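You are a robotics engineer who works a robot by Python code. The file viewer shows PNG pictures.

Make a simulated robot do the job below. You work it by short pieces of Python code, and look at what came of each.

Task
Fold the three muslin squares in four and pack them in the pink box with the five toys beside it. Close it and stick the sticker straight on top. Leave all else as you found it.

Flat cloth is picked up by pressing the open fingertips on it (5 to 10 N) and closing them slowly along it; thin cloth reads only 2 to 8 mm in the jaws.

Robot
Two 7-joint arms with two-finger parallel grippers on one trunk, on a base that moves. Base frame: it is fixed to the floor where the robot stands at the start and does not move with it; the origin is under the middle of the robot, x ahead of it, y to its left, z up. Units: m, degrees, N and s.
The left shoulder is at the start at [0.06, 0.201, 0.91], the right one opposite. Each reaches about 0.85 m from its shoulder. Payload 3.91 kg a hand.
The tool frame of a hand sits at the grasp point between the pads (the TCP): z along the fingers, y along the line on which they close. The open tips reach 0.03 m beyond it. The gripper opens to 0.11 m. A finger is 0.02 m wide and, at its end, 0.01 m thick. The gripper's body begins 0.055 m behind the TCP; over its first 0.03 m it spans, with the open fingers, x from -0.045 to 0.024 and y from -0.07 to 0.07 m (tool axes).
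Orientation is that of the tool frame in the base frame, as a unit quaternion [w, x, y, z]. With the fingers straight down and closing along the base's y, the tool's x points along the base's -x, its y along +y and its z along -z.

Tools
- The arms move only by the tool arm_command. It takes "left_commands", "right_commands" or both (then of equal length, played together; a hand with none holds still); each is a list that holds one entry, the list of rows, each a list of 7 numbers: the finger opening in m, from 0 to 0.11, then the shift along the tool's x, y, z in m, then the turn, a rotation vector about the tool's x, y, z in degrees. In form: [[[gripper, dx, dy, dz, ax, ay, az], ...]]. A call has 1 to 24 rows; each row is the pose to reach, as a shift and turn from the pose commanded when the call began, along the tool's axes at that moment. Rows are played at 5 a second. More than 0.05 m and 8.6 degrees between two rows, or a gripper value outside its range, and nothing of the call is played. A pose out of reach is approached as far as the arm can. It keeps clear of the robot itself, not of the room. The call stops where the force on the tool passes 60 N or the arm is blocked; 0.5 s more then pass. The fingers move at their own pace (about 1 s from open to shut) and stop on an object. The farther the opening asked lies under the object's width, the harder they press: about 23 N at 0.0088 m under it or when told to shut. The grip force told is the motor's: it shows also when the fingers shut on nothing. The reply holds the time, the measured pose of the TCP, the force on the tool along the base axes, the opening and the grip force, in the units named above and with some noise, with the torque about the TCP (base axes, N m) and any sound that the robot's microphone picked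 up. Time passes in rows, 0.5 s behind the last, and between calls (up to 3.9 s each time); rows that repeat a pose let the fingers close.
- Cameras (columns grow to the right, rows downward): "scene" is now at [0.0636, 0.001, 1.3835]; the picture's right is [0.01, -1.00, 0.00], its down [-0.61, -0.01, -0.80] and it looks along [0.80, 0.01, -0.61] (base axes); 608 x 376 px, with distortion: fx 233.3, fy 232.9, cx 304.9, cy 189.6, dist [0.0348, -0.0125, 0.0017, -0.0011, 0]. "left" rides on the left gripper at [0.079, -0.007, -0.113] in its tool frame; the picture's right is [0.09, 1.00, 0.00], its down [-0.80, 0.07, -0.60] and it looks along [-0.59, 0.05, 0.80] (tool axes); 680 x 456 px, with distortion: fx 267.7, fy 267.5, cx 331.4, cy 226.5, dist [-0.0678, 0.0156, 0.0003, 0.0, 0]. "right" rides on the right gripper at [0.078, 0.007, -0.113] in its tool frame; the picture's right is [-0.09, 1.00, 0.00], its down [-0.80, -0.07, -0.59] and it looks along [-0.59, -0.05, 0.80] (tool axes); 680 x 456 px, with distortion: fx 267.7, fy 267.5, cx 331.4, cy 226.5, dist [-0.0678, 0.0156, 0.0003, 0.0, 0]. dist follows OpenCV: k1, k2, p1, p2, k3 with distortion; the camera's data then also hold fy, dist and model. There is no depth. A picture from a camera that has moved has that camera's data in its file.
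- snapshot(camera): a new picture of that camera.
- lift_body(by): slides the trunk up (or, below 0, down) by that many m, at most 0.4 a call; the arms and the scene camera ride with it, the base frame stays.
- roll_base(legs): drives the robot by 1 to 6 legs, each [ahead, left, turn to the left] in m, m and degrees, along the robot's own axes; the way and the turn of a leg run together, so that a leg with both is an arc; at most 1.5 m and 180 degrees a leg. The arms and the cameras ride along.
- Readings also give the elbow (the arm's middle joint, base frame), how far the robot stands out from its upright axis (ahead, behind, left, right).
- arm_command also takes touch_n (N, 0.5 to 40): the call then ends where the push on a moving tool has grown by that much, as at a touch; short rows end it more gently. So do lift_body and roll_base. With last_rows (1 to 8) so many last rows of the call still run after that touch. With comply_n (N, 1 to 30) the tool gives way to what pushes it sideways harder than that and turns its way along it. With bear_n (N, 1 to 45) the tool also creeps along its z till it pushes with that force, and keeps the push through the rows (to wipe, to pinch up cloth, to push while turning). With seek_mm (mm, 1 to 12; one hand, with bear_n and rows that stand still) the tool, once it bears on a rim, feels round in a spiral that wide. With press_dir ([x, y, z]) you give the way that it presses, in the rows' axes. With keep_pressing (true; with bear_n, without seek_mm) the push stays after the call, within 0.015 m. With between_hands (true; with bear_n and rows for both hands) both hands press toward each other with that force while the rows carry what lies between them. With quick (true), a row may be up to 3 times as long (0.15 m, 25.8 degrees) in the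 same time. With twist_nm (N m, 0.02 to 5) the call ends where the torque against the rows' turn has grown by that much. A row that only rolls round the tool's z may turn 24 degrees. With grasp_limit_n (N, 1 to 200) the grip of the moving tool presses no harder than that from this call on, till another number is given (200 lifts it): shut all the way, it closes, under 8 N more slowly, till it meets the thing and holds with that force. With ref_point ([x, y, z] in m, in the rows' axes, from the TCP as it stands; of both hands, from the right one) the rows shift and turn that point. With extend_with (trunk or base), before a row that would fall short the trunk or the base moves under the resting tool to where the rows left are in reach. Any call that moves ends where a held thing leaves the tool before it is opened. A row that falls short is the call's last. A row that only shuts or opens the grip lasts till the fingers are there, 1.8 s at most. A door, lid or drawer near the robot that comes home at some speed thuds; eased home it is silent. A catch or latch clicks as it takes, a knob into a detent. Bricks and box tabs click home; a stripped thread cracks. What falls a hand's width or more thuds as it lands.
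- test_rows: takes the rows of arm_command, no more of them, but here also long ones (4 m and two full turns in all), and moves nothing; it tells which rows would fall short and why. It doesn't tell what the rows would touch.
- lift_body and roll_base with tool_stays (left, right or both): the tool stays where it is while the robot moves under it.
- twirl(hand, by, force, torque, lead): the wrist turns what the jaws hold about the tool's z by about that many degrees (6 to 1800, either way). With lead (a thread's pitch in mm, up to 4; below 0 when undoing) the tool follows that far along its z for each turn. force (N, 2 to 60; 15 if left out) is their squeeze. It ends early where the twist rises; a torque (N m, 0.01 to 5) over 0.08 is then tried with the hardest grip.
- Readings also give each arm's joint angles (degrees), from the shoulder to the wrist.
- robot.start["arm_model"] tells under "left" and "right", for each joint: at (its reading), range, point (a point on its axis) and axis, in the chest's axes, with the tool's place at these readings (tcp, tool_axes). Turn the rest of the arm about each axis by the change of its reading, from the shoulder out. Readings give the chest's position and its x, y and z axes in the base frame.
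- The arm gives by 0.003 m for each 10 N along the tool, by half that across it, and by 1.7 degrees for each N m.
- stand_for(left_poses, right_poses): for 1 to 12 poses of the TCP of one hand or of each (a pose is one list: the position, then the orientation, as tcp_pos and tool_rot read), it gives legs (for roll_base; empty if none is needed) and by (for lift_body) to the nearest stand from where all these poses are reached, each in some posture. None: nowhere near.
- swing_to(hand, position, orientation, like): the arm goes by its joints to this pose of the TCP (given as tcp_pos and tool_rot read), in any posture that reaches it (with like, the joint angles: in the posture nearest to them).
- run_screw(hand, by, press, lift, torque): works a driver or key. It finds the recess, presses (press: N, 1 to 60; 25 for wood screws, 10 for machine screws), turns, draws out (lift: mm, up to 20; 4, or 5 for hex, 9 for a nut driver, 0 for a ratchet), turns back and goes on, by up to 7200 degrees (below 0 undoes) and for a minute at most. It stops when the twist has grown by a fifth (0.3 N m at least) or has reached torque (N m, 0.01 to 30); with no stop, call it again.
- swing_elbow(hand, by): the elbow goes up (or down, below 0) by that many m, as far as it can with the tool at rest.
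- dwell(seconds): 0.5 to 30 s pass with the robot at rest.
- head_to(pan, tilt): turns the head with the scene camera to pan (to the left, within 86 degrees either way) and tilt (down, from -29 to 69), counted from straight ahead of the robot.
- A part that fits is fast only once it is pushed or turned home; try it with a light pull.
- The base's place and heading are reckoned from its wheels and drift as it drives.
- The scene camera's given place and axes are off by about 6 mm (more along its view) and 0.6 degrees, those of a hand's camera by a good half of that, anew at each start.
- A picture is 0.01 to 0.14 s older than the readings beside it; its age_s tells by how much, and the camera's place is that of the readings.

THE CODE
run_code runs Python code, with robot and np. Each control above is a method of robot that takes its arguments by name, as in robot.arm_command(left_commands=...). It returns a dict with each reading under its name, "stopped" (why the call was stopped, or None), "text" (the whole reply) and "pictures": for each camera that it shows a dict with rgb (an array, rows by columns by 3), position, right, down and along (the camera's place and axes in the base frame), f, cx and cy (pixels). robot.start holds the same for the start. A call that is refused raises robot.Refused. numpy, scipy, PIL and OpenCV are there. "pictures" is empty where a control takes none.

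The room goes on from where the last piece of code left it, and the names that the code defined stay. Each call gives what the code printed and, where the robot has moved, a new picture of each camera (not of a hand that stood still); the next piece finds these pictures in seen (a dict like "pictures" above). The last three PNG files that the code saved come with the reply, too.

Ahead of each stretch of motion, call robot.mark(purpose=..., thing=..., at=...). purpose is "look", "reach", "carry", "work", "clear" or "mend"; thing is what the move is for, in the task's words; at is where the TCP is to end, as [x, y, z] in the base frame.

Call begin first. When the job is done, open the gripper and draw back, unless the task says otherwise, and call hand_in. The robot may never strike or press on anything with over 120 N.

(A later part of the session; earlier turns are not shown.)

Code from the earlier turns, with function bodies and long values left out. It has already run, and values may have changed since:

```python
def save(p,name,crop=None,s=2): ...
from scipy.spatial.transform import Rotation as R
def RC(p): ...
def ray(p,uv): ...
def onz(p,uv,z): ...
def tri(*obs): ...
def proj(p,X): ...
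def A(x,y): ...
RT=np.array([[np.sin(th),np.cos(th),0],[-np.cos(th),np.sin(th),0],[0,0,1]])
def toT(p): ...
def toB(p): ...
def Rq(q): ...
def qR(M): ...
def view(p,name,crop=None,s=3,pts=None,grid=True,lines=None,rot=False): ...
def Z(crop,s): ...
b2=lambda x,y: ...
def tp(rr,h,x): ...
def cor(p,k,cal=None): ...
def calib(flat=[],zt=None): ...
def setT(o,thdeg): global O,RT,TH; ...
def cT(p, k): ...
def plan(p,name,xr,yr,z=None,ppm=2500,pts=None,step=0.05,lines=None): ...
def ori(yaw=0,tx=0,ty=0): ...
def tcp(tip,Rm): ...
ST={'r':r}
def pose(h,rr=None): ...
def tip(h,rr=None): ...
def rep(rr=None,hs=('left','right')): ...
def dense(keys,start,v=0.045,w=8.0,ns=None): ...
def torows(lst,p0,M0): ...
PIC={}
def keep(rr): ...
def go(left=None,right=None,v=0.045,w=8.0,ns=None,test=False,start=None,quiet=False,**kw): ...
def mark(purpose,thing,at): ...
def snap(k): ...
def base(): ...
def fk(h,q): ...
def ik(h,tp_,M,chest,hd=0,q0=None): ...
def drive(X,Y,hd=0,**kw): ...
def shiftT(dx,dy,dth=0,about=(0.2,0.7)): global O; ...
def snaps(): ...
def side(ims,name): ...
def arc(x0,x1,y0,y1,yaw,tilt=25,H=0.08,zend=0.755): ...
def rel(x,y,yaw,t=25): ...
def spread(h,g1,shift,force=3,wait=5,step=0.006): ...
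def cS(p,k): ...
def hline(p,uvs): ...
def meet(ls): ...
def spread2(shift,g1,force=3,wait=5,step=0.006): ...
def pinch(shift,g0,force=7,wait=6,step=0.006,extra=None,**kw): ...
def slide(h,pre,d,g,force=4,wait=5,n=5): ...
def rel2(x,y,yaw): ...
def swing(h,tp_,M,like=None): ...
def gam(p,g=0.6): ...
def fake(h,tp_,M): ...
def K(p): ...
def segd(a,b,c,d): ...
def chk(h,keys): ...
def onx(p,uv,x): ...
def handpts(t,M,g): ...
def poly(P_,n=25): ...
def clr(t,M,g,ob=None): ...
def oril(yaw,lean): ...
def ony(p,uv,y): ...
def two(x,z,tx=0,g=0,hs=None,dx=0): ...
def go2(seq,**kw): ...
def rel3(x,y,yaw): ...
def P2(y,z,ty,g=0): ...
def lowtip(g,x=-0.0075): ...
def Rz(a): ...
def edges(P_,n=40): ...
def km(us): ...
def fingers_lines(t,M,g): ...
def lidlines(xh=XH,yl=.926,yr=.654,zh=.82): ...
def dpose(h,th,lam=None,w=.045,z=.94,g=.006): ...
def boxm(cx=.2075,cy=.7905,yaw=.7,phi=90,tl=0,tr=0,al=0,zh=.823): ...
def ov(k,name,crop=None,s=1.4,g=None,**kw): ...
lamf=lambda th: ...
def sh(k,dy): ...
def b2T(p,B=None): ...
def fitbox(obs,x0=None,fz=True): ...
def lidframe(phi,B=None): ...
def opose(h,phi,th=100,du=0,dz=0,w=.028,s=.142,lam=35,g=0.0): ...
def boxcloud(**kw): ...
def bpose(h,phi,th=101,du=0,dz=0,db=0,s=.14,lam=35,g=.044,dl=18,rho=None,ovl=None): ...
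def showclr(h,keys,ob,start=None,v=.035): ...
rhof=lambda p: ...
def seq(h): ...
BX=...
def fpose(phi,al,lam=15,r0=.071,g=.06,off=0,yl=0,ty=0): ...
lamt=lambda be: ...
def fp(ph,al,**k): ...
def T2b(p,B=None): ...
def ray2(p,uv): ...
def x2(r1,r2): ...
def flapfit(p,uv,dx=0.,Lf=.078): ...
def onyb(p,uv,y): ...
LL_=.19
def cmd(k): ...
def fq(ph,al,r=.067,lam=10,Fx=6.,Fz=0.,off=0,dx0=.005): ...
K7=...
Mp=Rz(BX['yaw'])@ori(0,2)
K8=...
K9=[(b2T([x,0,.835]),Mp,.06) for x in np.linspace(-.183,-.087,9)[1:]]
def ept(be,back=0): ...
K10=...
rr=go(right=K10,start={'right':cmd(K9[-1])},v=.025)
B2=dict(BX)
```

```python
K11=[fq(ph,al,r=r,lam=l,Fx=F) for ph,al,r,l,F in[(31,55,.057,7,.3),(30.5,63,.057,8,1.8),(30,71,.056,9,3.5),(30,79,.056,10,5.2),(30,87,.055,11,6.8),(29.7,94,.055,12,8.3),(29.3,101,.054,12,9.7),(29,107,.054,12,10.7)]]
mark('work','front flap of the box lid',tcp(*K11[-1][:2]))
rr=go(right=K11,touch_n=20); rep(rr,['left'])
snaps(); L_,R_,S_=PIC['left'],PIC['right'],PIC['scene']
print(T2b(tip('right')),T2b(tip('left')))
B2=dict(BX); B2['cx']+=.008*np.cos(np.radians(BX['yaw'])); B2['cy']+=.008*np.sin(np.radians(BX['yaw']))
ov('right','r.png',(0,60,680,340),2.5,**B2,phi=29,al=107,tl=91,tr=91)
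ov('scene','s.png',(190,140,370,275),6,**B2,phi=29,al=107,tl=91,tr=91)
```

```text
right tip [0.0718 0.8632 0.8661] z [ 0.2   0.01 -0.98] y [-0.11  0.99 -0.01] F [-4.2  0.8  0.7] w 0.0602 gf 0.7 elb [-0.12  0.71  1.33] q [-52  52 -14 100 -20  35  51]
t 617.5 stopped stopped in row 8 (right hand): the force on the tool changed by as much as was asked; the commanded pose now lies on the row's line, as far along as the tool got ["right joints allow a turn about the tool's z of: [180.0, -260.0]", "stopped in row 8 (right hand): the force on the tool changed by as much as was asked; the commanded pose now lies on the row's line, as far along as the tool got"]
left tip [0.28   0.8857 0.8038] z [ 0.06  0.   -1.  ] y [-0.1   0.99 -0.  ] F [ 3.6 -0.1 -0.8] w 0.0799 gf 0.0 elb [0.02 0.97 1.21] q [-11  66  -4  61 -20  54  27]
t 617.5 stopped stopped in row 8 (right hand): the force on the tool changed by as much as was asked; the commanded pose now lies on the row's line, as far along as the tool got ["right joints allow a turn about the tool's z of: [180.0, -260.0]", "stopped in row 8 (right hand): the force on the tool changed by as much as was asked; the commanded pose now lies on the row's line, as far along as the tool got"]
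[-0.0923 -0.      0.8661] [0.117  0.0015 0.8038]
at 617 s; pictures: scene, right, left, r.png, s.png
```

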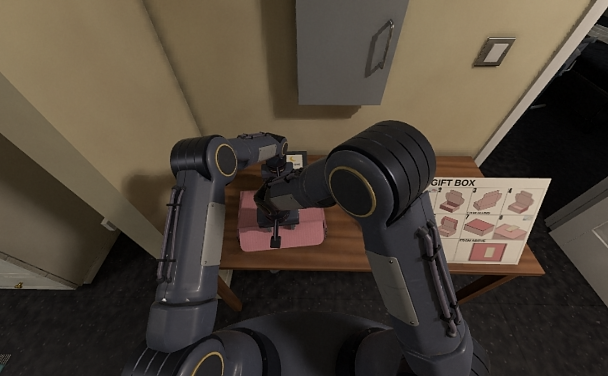

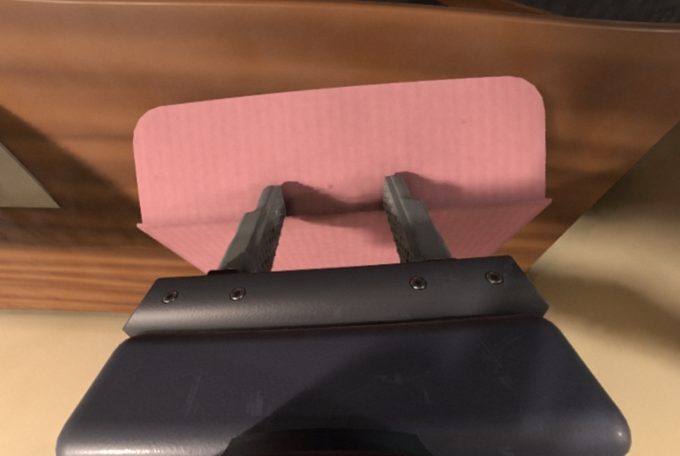

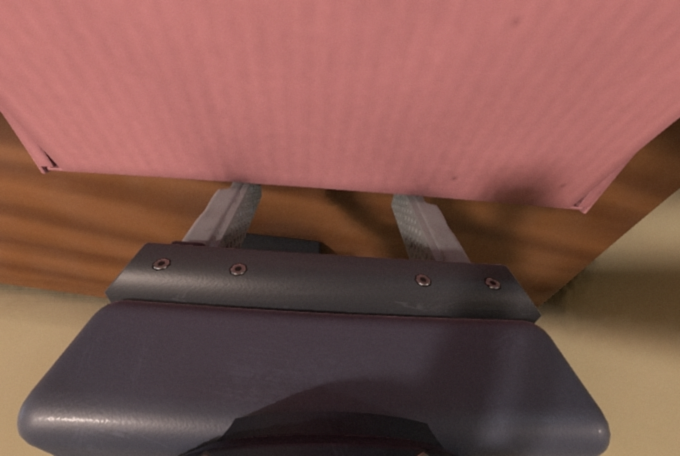

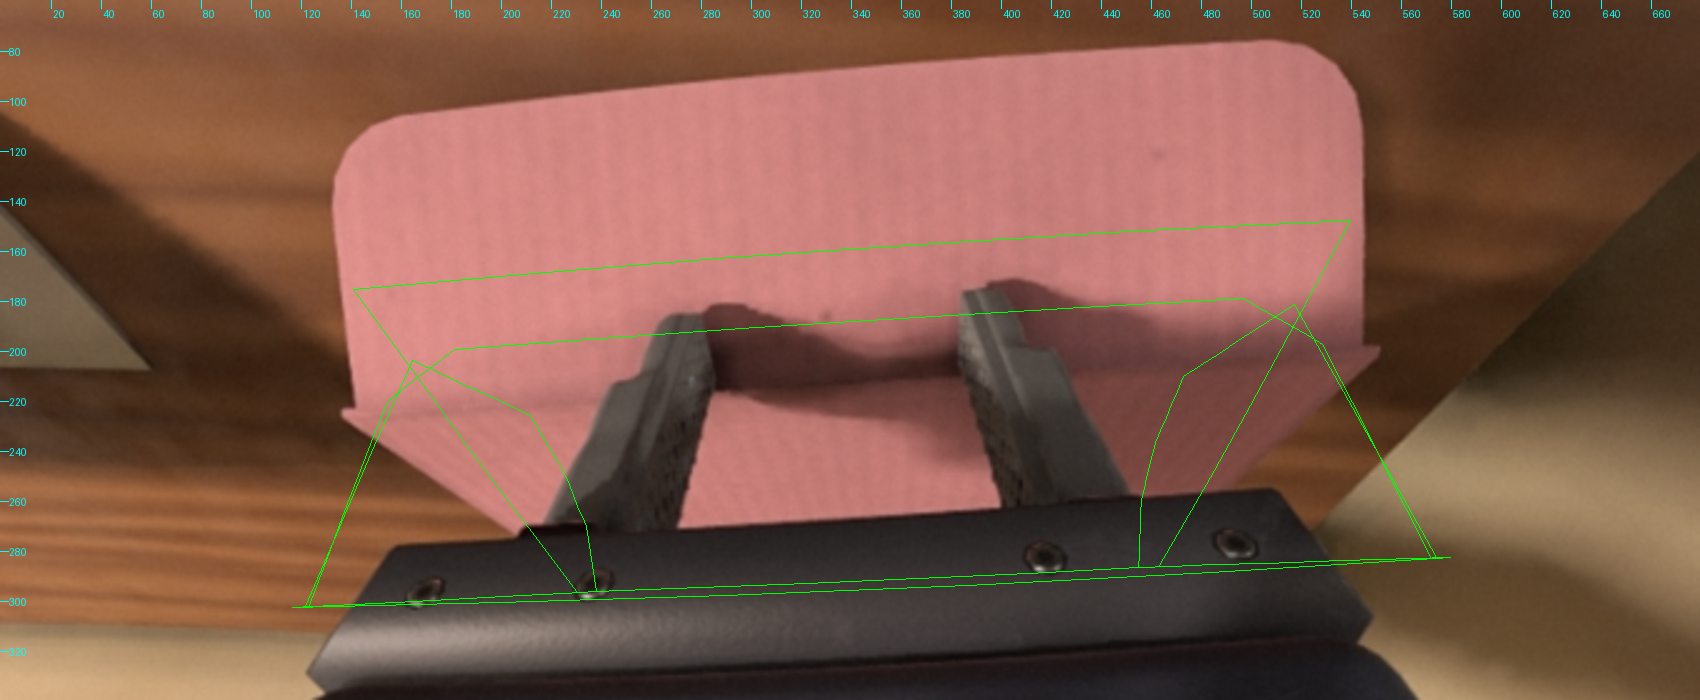

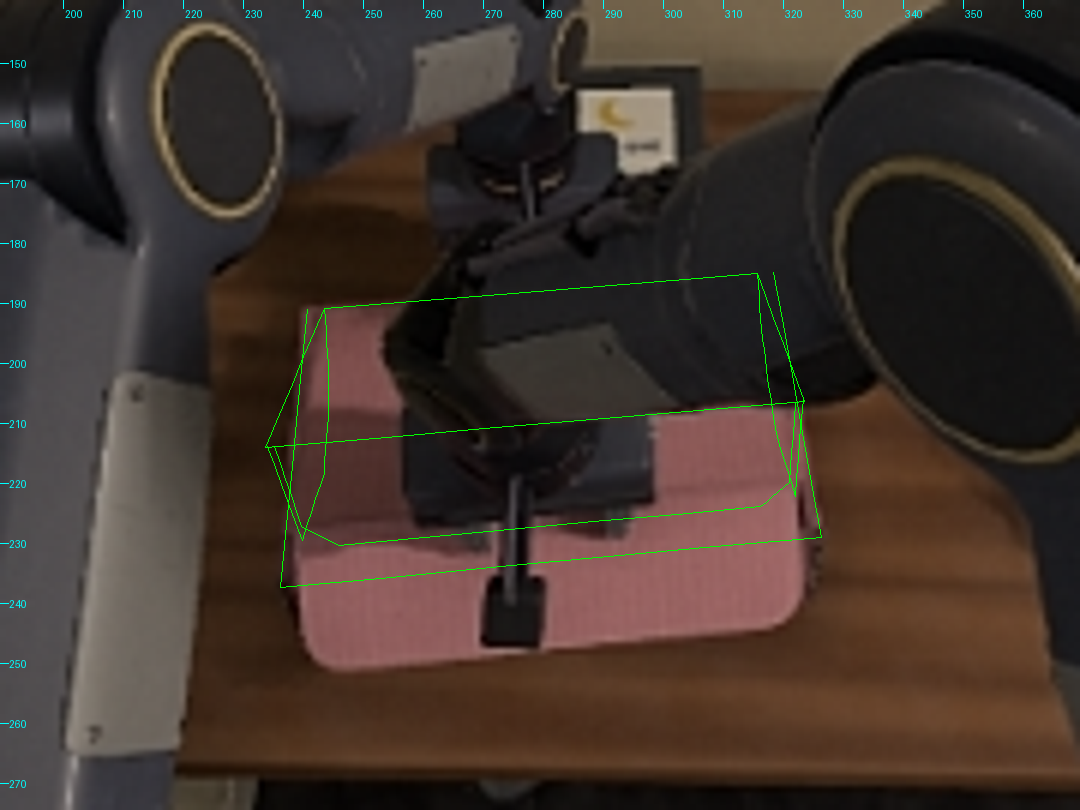

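```python
MT=Rz(BX['yaw']+8)@ori(0,0,-16)@R.from_rotvec([0,np.radians(-3),0]).as_matrix()
if (Rz(-BX['yaw'])@MT[:,2])[0]<0.03: MT=Rz(BX['yaw']+8)@ori(0,0,-16)@R.from_rotvec([0,np.radians(3),0]).as_matrix()
G2=.108
cA=MT@[-.01,G2/2,0]; cB=MT@[-.01,-G2/2-.004,0]      # far bottom corners from the tip centre
print('z',(Rz(-BX['yaw'])@MT[:,2]).round(3),'A',(Rz(-BX['yaw'])@cA).round(4),'B',(Rz(-BX['yaw'])@cB).round(4))
def atA(x,z):
    a=Rz(-BX['yaw'])@cA; return (b2T([x-a[0],0,z-a[2]]),MT,G2)
K12=[(b2T([-.115,0,.875]),Rz(BX['yaw']+2)@ori(0,9,-3),.07),(b2T([-.155,0,.858]),Rz(BX['yaw']+6)@ori(0,5,-11),.095),atA(-.156,.82),atA(-.153,.805)]
B2=dict(BX); B2['cx']+=.0105*np.cos(np.radians(BX['yaw'])); B2['cy']+=.0105*np.sin(np.radians(BX['yaw']))
ob=boxcloud(**B2,phi=14,al=53,tl=91,tr=91); showclr('right',K12,{k:ob[k] for k in('lid','wall')},v=.02)
D=go(right=K12+[atA(-.10,.835),atA(-.08,.835),atA(-.088,.80)],test=True)
chk('right',K12[-1:]+[atA(-.08,.835)])
```

```text
z [ 0.09  -0.265 -0.96 ] A [ 0.0026  0.0529 -0.0144] B [ 0.0176 -0.0537  0.0165]
right 8 rows
   lid [15, 24, 29, 33, 30, 24, 21, 13]
   wall [49, 54, 57, 64, 68, 66, 61, 52]
   Ymax [944, 946, 953, 958, 965, 971, 977, 977]
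9 rows: every row is in reach
[0.009 0.857 0.819] [-50.  62.  -1.  97. -35.  51.  63.] err 0.0 elb [-0.1   0.74  1.29] card-forearm 0.426
[0.081 0.864 0.849] [-44.  63.  -0.  83. -34.  60.  53.] err 0.0 elb [-0.07  0.72  1.28] card-forearm 0.402
at 617 s; pictures: scene
```

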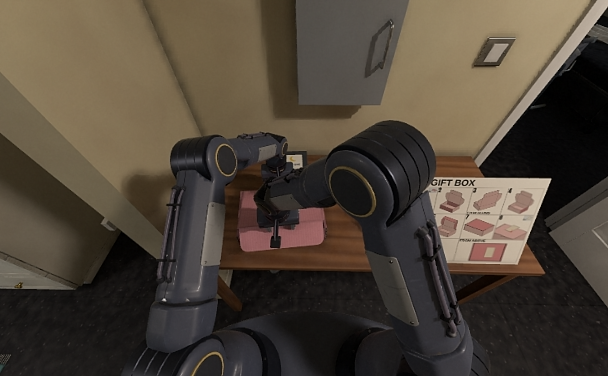

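```python
mark('mend','front flap of the box lid',tcp(*K12[-1][:2]))
rr=go(right=K12,v=[.025,.025,.02,.015]); rep(rr,['left'])
snaps(); L_,R_,S_=PIC['left'],PIC['right'],PIC['scene']
print(T2b(tip('right')),T2b(K12[-1][0]),T2b(tip('left')))
print('back corners',[T2b(onz(L_,u,.8245)).round(4) for u in[(41,171),(586,213)]])
ov('right','r.png',(0,60,680,340),2.5,**B2,phi=14,al=54,tl=91,tr=91)
ov('scene','s.png',(190,140,370,275),6,**B2,phi=14,al=54,tl=91,tr=91)
ov('left','l.png',None,1.5,**B2,phi=14,al=54,tl=91,tr=91)
```

```text
right tip [0.01   0.8583 0.8205] z [ 0.12 -0.25 -0.96] y [-0.22  0.94 -0.27] F [-0.5  0.1 -0.4] w 0.1078 gf 0.0 elb [-0.14  0.77  1.3 ] q [-60  62 -14  97 -21  46  53]
t 619.3 stopped None ["right joints allow a turn about the tool's z of: [150.0, -260.0]"]
left tip [0.2791 0.8852 0.8041] z [ 0.05  0.   -1.  ] y [-0.1   0.99 -0.  ] F [ 0.4 -0.2  0.4] w 0.0797 gf 0.0 elb [0.02 0.97 1.21] q [-11  66  -4  61 -20  55  27]
t 619.3 stopped None ["right joints allow a turn about the tool's z of: [150.0, -260.0]"]
[-0.1543  0.0012  0.8205] [-0.1556 -0.      0.8194] [0.1161 0.0012 0.8041]
back corners [array([ 0.1065, -0.1478,  0.8245]), array([0.1072, 0.1489, 0.8245])]
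at 619 s; pictures: scene, right, r.png, s.png, l.png
```

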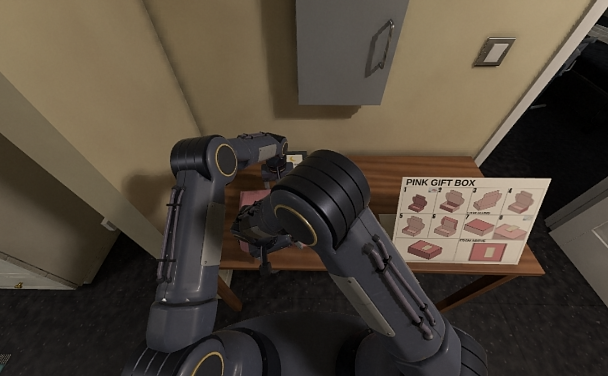

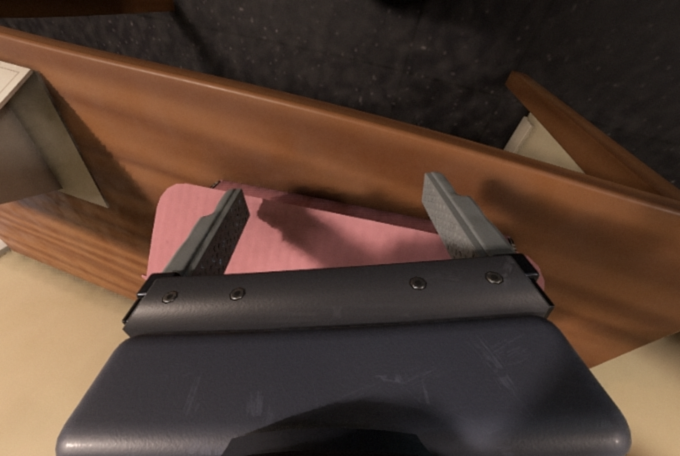

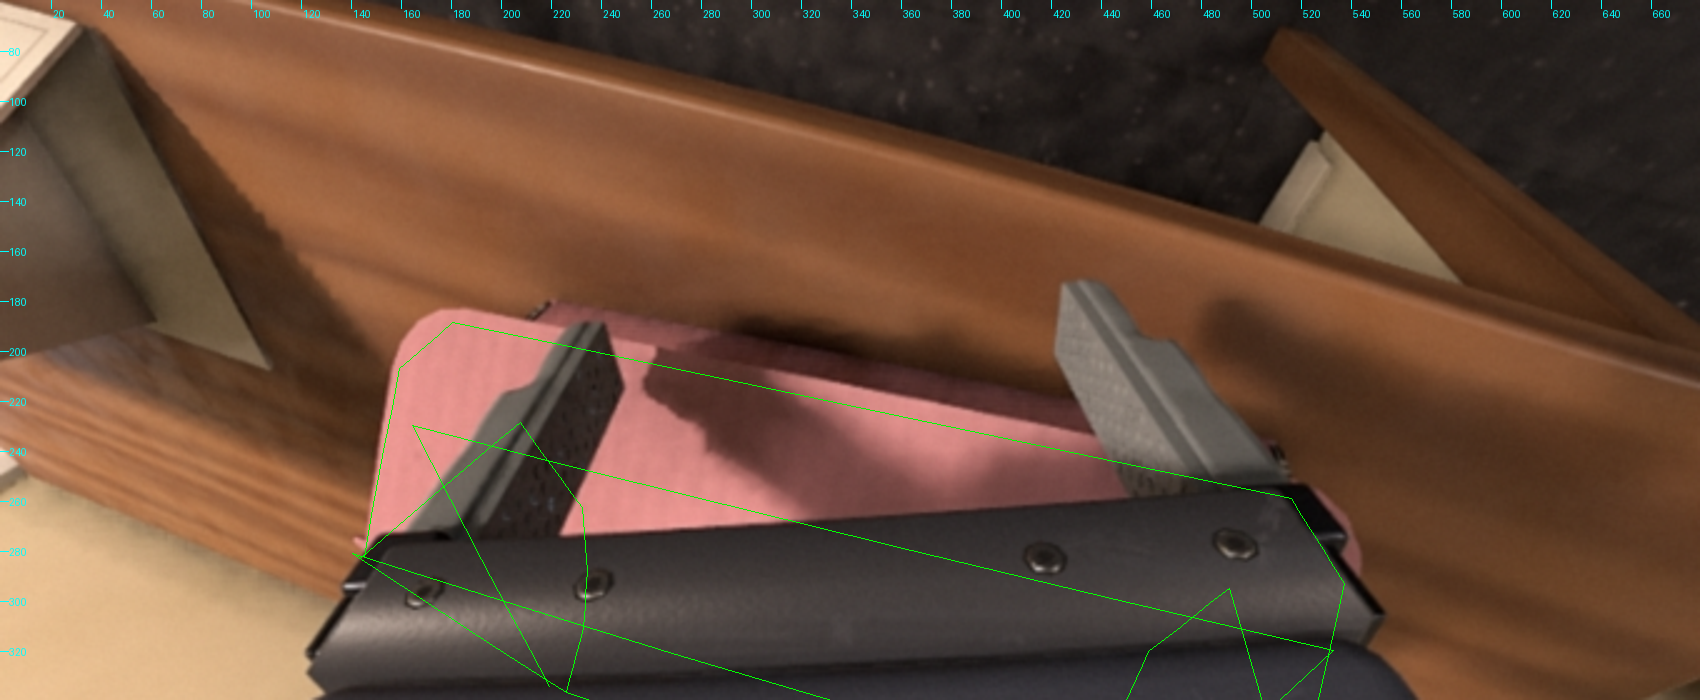

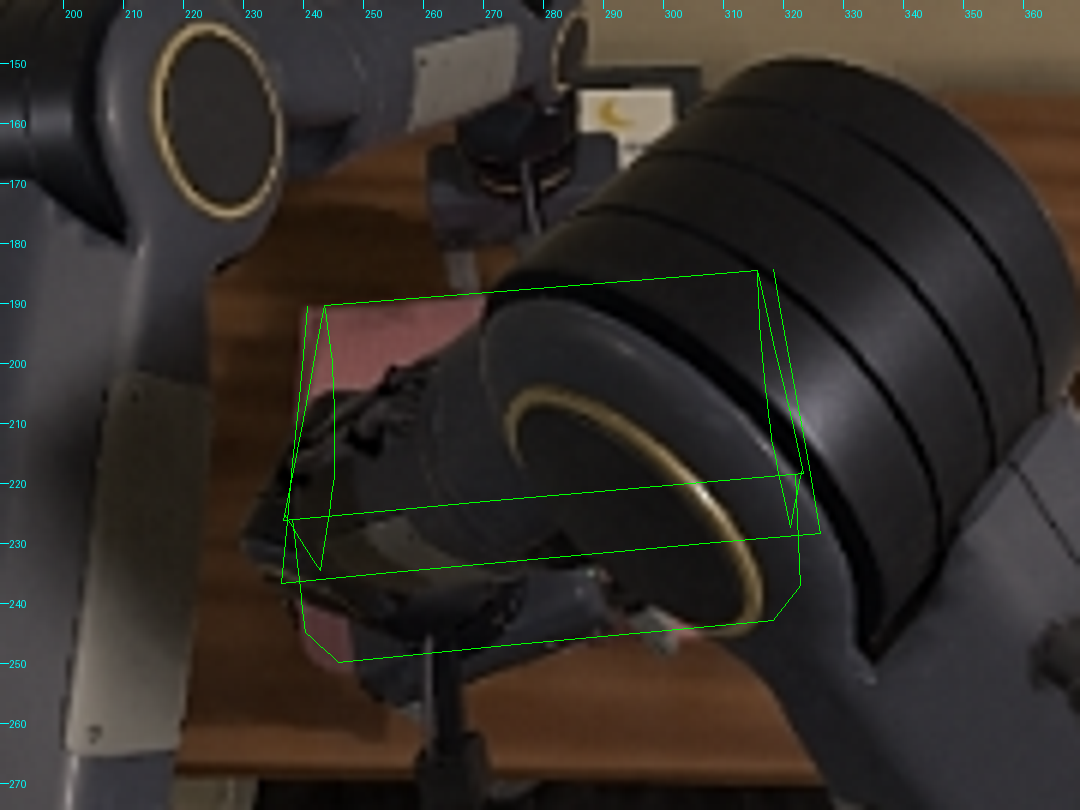

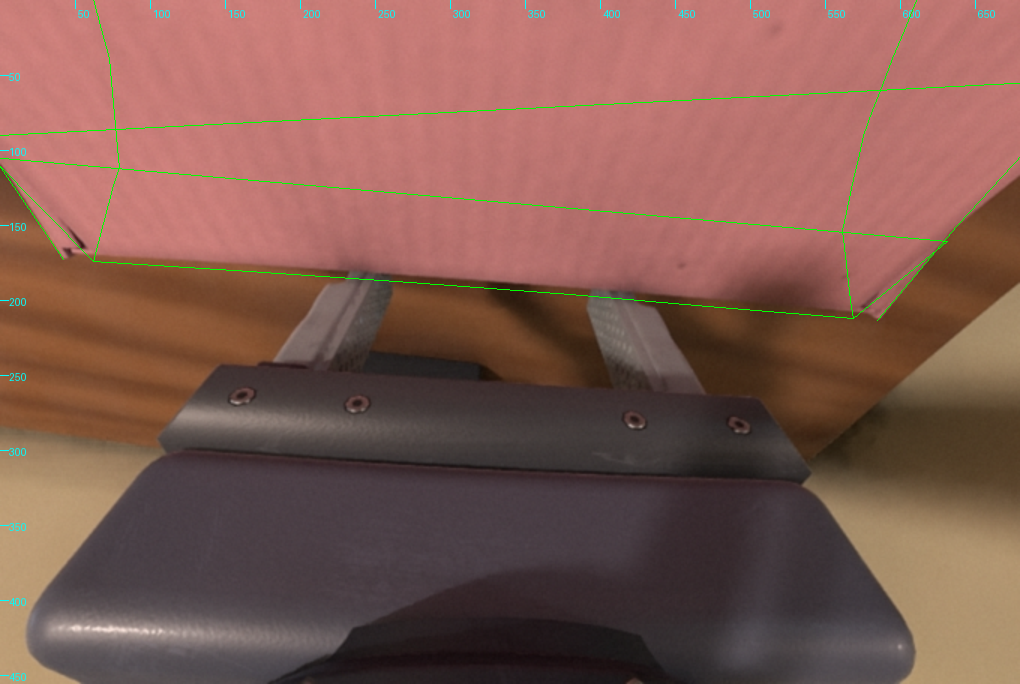

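```python
lean3=R.from_rotvec([0,np.radians(3),0]).as_matrix()
def MTf(psi,roll=19):
    for L3 in(lean3,lean3.T):
        M=Rz(BX['yaw']+psi)@ori(0,0,-roll)@L3
        if (Rz(-BX['yaw']-psi)@M[:,2])[0]>0: return M
XHG=.1063
def flp(ph,al,r):
    p,b=np.radians(ph),np.radians(al-ph); return np.array([LL_*np.cos(p)+r*np.cos(b),LL_*np.sin(p)-r*np.sin(b)]),np.array([np.sin(b),np.cos(b)])
def byA(ph,al,F,psi=4,ovl=.0105):
    E,n=flp(ph,al,.079); M=MTf(psi); a=Rz(-BX['yaw'])@M@[-.01,G2/2,0]
    return (b2T([XHG-E[0]-.0015+.0008*F-a[0],0,BX['zh']+E[1]-ovl-a[2]]),M,G2)
def byB(ph,al,F,psi=10,r=.053,roll=19):
    P_,n=flp(ph,al,r); P_=P_+n*.0028; M=MTf(psi,roll); b=Rz(-BX['yaw'])@M@[-.01,-G2/2-.004,0]
    return (b2T([XHG-P_[0]+.0008*F-b[0],0,BX['zh']+P_[1]-b[2]]),M,G2)
K13=[byA(14,53,0),byA(15,56,5),byA(18,63,7),byA(21,70,7),byA(24,77,7),byA(26.5,84,7.2),byA(28.5,92,7.4),byB(28.5,97,9.5,6.5),byB(28.5,103,10.5,8.5),byB(28.5,109,11.3,10.5)]
for k in K13:
    Mb=Rz(-BX['yaw'])@k[1]; t=T2b(k[0]); A_=t+Mb@[-.01,G2/2,0]; B_=t+Mb@[-.01,-G2/2-.004,0]
    print('A',(XHG-A_[0]).round(4),(A_[2]-BX['zh']).round(4),' B',(XHG-B_[0]).round(4),(B_[2]-BX['zh']).round(4))
D=go(right=K13,test=True)
mark('work','front flap of the box lid',tcp(*K13[-1][:2]))
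rr=go(right=K13,touch_n=22); rep(rr,['left'])
snaps(); L_,R_,S_=PIC['left'],PIC['right'],PIC['scene']
print(T2b(tip('right')),T2b(K13[-1][0]),T2b(tip('left')))
B2=dict(BX); B2['cx']+=.0135*np.cos(np.radians(BX['yaw'])); B2['cy']+=.0135*np.sin(np.radians(BX['yaw']))
ov('right','r.png',(0,60,680,340),2.5,**B2,phi=28.5,al=109,tl=91,tr=91)
ov('scene','s.png',(190,140,370,275),6,**B2,phi=28.5,al=109,tl=91,tr=91)
```

```text
A 0.2473 -0.0143  B 0.2399 0.0222
A 0.2406 -0.0132  B 0.2333 0.0233
A 0.2325 -0.0076  B 0.2251 0.0288
A 0.2251 -0.002  B 0.2177 0.0344
A 0.217 0.0037  B 0.2096 0.0402
A 0.2082 0.0076  B 0.2008 0.0441
A 0.1978 0.0095  B 0.1904 0.0459
A 0.1934 0.0059  B 0.1814 0.0424
A 0.1911 0.0039  B 0.1754 0.0403
A 0.1887 0.0024  B 0.1694 0.0388
10 rows: every row is in reach
right tip [0.0802 0.8632 0.8448] z [ 0.13 -0.3  -0.94] y [-0.25  0.91 -0.33] F [-5.2 -1.7  3.5] w 0.108 gf 0.2 elb [-0.11  0.77  1.28] q [-54  65 -14  83 -22  57  44]
t 623.0 stopped None ["right joints allow a turn about the tool's z of: [130.0, -240.0]"]
left tip [0.2803 0.8859 0.8043] z [ 0.06  0.   -1.  ] y [-0.1   0.99 -0.  ] F [4.1 1.  0. ] w 0.0797 gf 0.1 elb [0.02 0.97 1.21] q [-11  66  -4  60 -20  55  27]
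t 623.0 stopped None ["right joints allow a turn about the tool's z of: [130.0, -240.0]"]
[-0.084  -0.0009  0.8448] [-0.0829  0.      0.844 ] [0.1174 0.0017 0.8043]
at 623 s; pictures: scene, right, r.png, s.png
```

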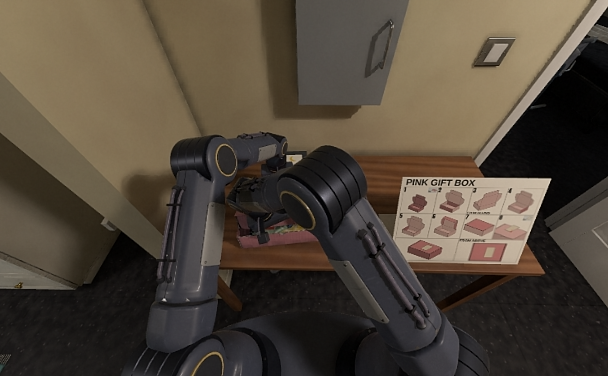

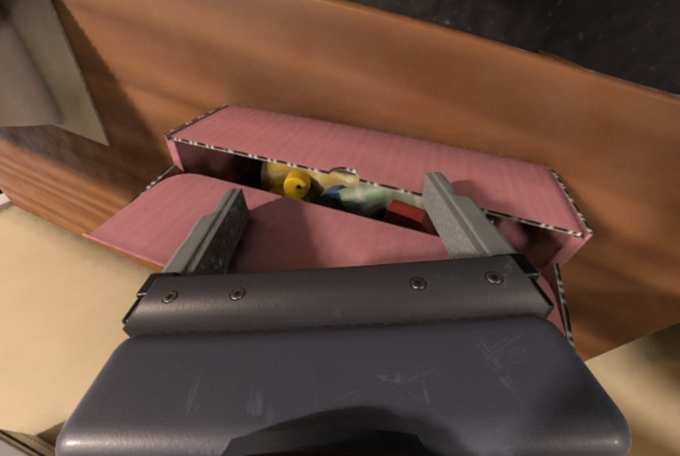

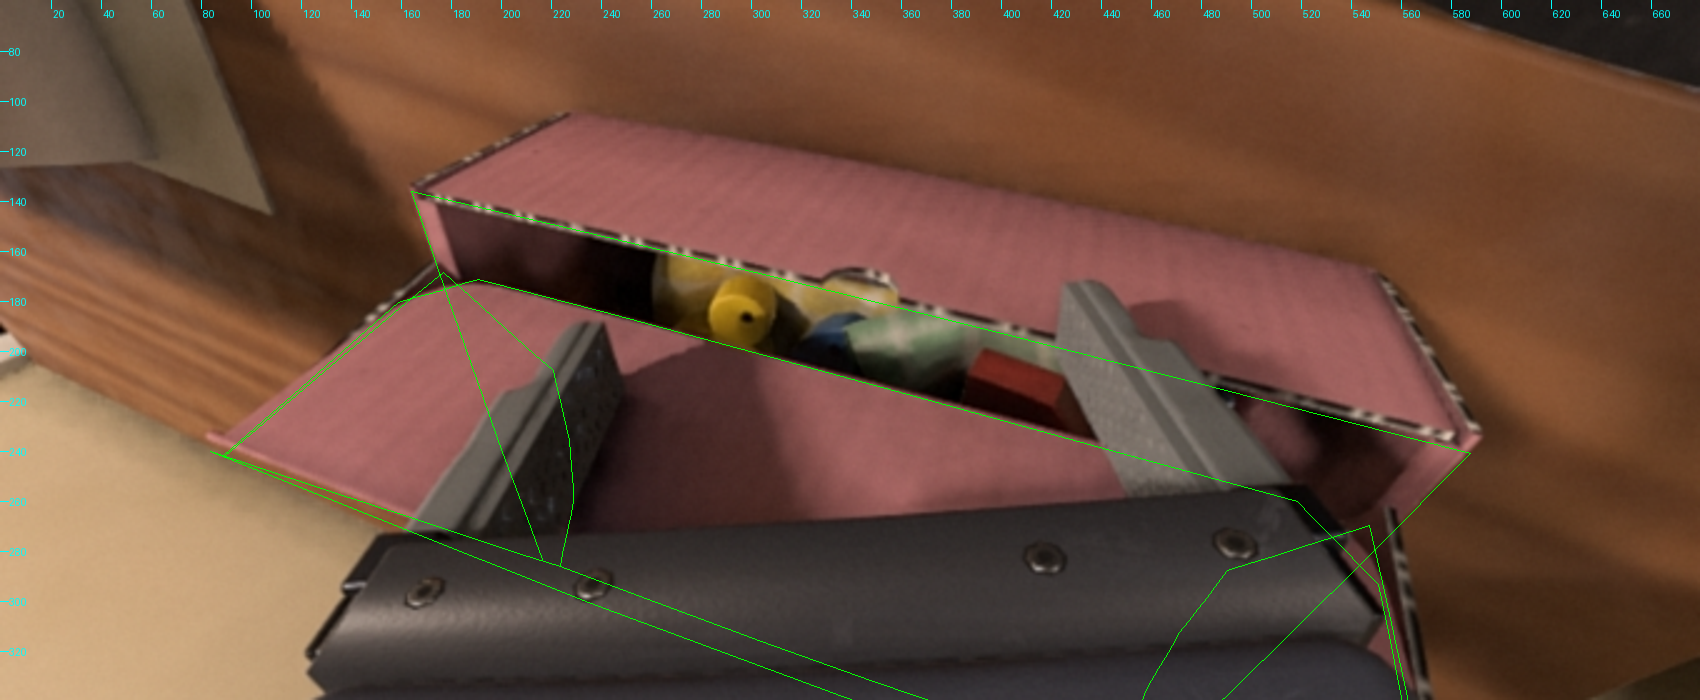

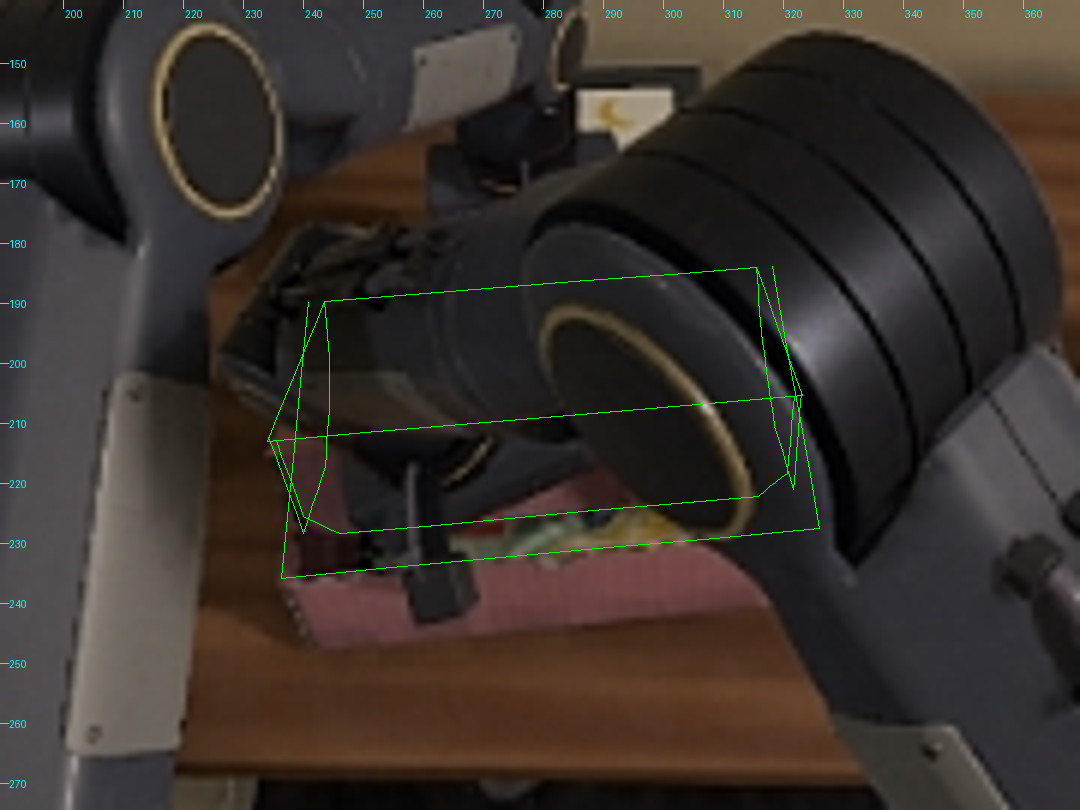

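```python
print('front corners',[onyb(R_,u,y) for u,y in[((164,134.5),-.1485),((592,234),.149)]],[T2b(onz(R_,u,.8235)).round(4) for u in[(164,134.5),(592,234),(260,160),(480,211)]])
print('flap side',[onyb(R_,u,y) for u,y in[((89,235),-.1335),((125,206),-.133),((158,181),-.132)]])
for u in[(200,174),(300,199),(430,235)]:
    o,d=ray2(R_,u); print(u,[(round(float(o[0]+d[0]*(z-o[1])/d[1]),4),z) for z in(.832,.836,.84)])
M=pose('right')[1]; t=tip('right')
print('A',T2b(t+M@[-.01,G2/2,0]).round(4),T2b(t+M@[-.01,G2/2+.011,0]).round(4),'B',T2b(t+M@[-.01,-G2/2-.004,0]).round(4))
print(np.array(ST['r']['right_torque'])@RT)
view(gam(R_,.7),'z.png',(380,150,600,300),6)
```

```text
front corners [array([-0.0845, -0.1485,  0.8237]), array([-0.087 ,  0.149 ,  0.8217])] [array([-0.0844, -0.1487,  0.8235]), array([-0.0881,  0.1476,  0.8235]), array([-0.0816, -0.0624,  0.8235]), array([-0.0842,  0.0864,  0.8235])]
flap side [array([-0.0582, -0.1335,  0.9116]), array([-0.0613, -0.133 ,  0.8843]), array([-0.0641, -0.132 ,  0.8551])]
(200, 174) [(-0.0618, 0.832), (-0.0651, 0.836), (-0.0684, 0.84)]
(300, 199) [(-0.0634, 0.832), (-0.0667, 0.836), (-0.0699, 0.84)]
(430, 235) [(-0.0628, 0.832), (-0.0661, 0.836), (-0.0694, 0.84)]
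A [-0.0829  0.0512  0.8276] [-0.0847  0.0615  0.824 ] B [-0.0648 -0.053   0.8642]
[ 0.0285 -0.1473 -0.36  ]
at 623 s; pictures: z.png
```

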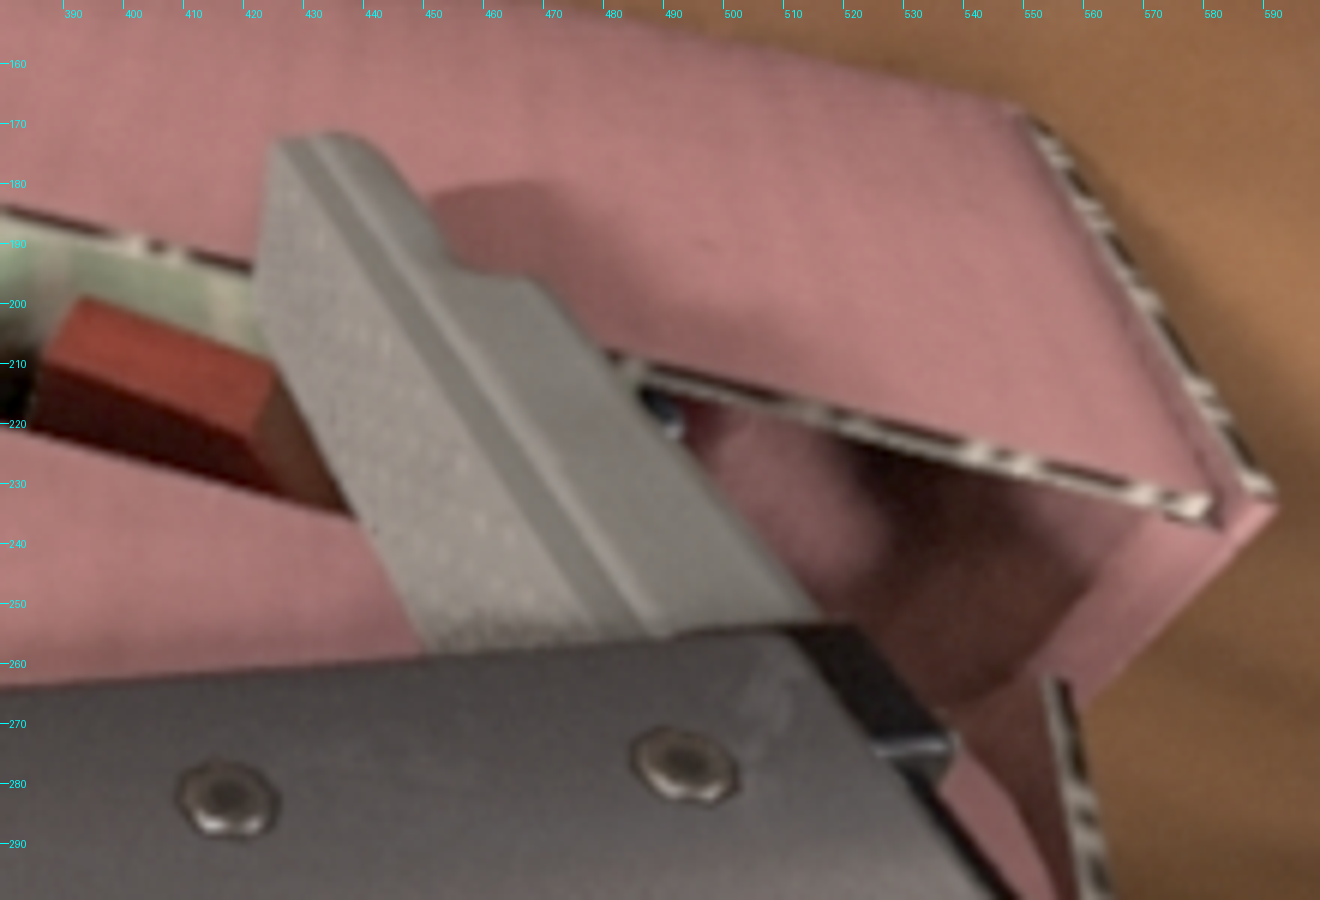

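```python
K14=[byB(ph,al,F,psi,r=.048,roll=ro) for ph,al,F,psi,ro in[(27,110.5,6.5,12,15),(24.5,109,6.5,12.5,12),(22,107.5,6.3,12.5,11),(19.5,106,6.2,12.5,10),(16.8,104.3,6,12.5,10)]]
for k in [K13[-1]]+K14:
    Mb=Rz(-BX['yaw'])@k[1]; t=T2b(k[0]); A_=t+Mb@[-.01,G2/2,0]; B_=t+Mb@[-.01,-G2/2-.004,0]
    print('A',(XHG-A_[0]).round(4),(A_[2]-BX['zh']).round(4),' B',(XHG-B_[0]).round(4),(B_[2]-BX['zh']).round(4))
mark('work','front flap of the box lid',tcp(*K14[-1][:2]))
rr=go(right=K14,start={'right':cmd(K13[-1])},touch_n=18); rep(rr,['left'])
snaps(); L_,R_,S_=PIC['left'],PIC['right'],PIC['scene']
print(T2b(tip('right')),T2b(K14[-1][0]),T2b(tip('left')))
B2=dict(BX); B2['cx']+=.012*np.cos(np.radians(BX['yaw'])); B2['cy']+=.012*np.sin(np.radians(BX['yaw']))
ov('right','r.png',(0,60,680,340),2.5,**B2,phi=16.8,al=104,tl=91,tr=91)
ov('scene','s.png',(190,140,370,275),6,**B2,phi=16.8,al=104,tl=91,tr=91)
```

```text
A 0.1887 0.0024  B 0.1694 0.0388
A 0.1948 0.0099  B 0.1723 0.0389
A 0.1988 0.008  B 0.1751 0.0313
A 0.2015 0.0022  B 0.1777 0.0235
A 0.2037 -0.0038  B 0.1799 0.0157
A 0.2059 -0.0124  B 0.182 0.0071
right tip [0.0654 0.8619 0.8215] z [ 0.1  -0.15 -0.98] y [-0.3   0.94 -0.18] F [-4.9  0.5  1.1] w 0.1075 gf 0.1 elb [-0.1   0.74  1.29] q [-50  62 -11  91 -21  45  41]
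t 625.0 stopped None ["right joints allow a turn about the tool's z of: [180.0, -240.0]"]
left tip [0.2802 0.8858 0.8043] z [ 0.06  0.   -1.  ] y [-0.11  0.99 -0.  ] F [4.2 0.3 0. ] w 0.0797 gf 0.1 elb [0.02 0.97 1.21] q [-11  66  -5  60 -20  55  27]
t 625.0 stopped None ["right joints allow a turn about the tool's z of: [180.0, -240.0]"]
[-0.0989 -0.0007  0.8215] [-0.0978 -0.      0.821 ] [0.1173 0.0016 0.8043]
at 625 s; pictures: scene, right, r.png, s.png
```

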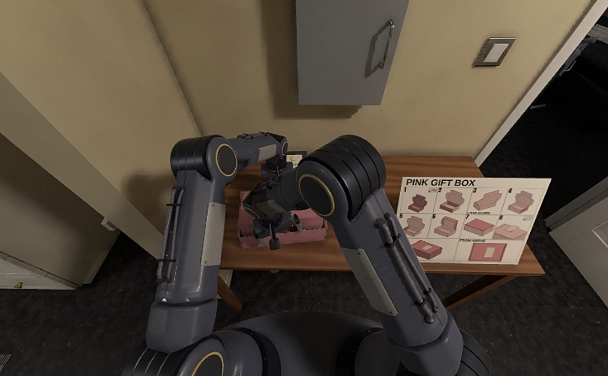

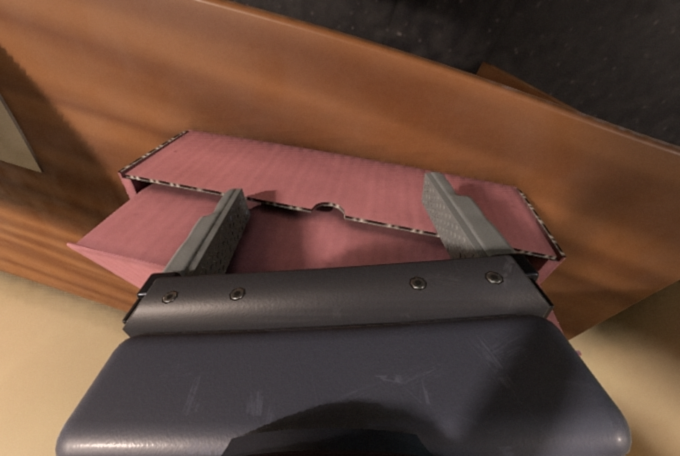

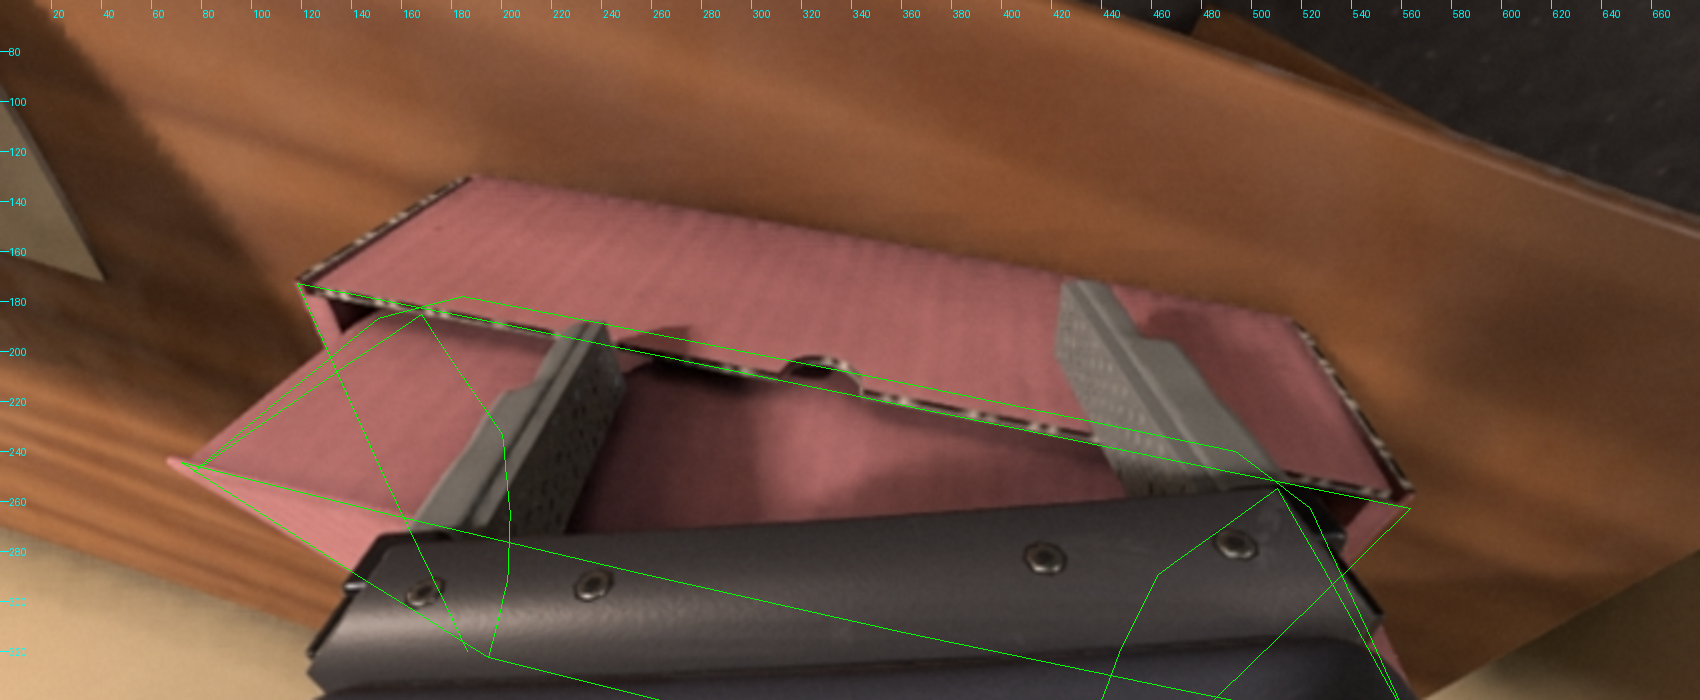

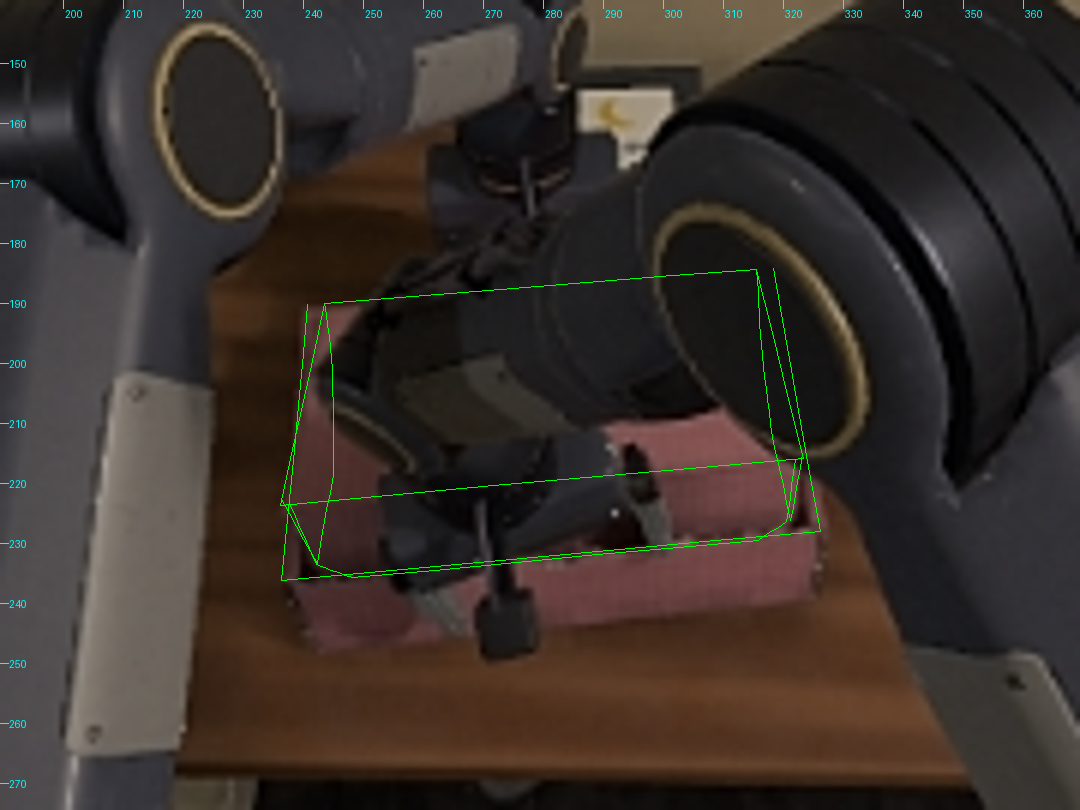

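```python
Mp=Rz(BX['yaw'])@ori(0,6)
k=K14[-1]; dX=Rz(BX['yaw'])@np.array([1.,0,0])
K15=[(k[0]-dX*.018+[0,0,.002],k[1],G2),(b2T([-.112,0,.875]),Rz(BX['yaw']+4)@ori(0,6,-3),.1),(b2T([-.09,0,.895]),Mp,.1),(b2T([-.062,0,.893]),Mp,.1)]
mark('reach','box lid',tcp(*K15[-1][:2]))
rr=go(right=K15,start={'right':cmd(K14[-1])},v=[.012,.03,.025,.025]); rep(rr,['left'])
snaps(); L_,R_,S_=PIC['left'],PIC['right'],PIC['scene']
print(T2b(tip('right')),T2b(tip('left')))
B2=dict(BX); B2['cx']+=.0105*np.cos(np.radians(BX['yaw'])); B2['cy']+=.0105*np.sin(np.radians(BX['yaw']))
ov('right','r.png',(0,20,680,300),2.5,**B2,phi=17,al=100,tl=91,tr=91)
ov('scene','s.png',(190,140,370,275),6,**B2,phi=17,al=100,tl=91,tr=91)
```

```text
right tip [0.1023 0.8654 0.893 ] z [ 0.1   0.01 -0.99] y [-0.1   0.99 -0.  ] F [-0.7  0.2 -0.2] w 0.0998 gf 0.0 elb [-0.1   0.69  1.32] q [-45  53 -10  88 -15  48  42]
t 627.0 stopped None ["right joints allow a turn about the tool's z of: [130.0, -180.0]"]
left tip [0.2791 0.8851 0.8041] z [ 0.05  0.   -1.  ] y [-0.1   0.99 -0.  ] F [ 0.1 -0.   0. ] w 0.0797 gf 0.0 elb [0.02 0.97 1.21] q [-11  66  -4  61 -20  55  27]
t 627.0 stopped None ["right joints allow a turn about the tool's z of: [130.0, -180.0]"]
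[-0.0618 -0.0009  0.893 ] [0.1161 0.001  0.8041]
at 627 s; pictures: scene, right, r.png, s.png
```

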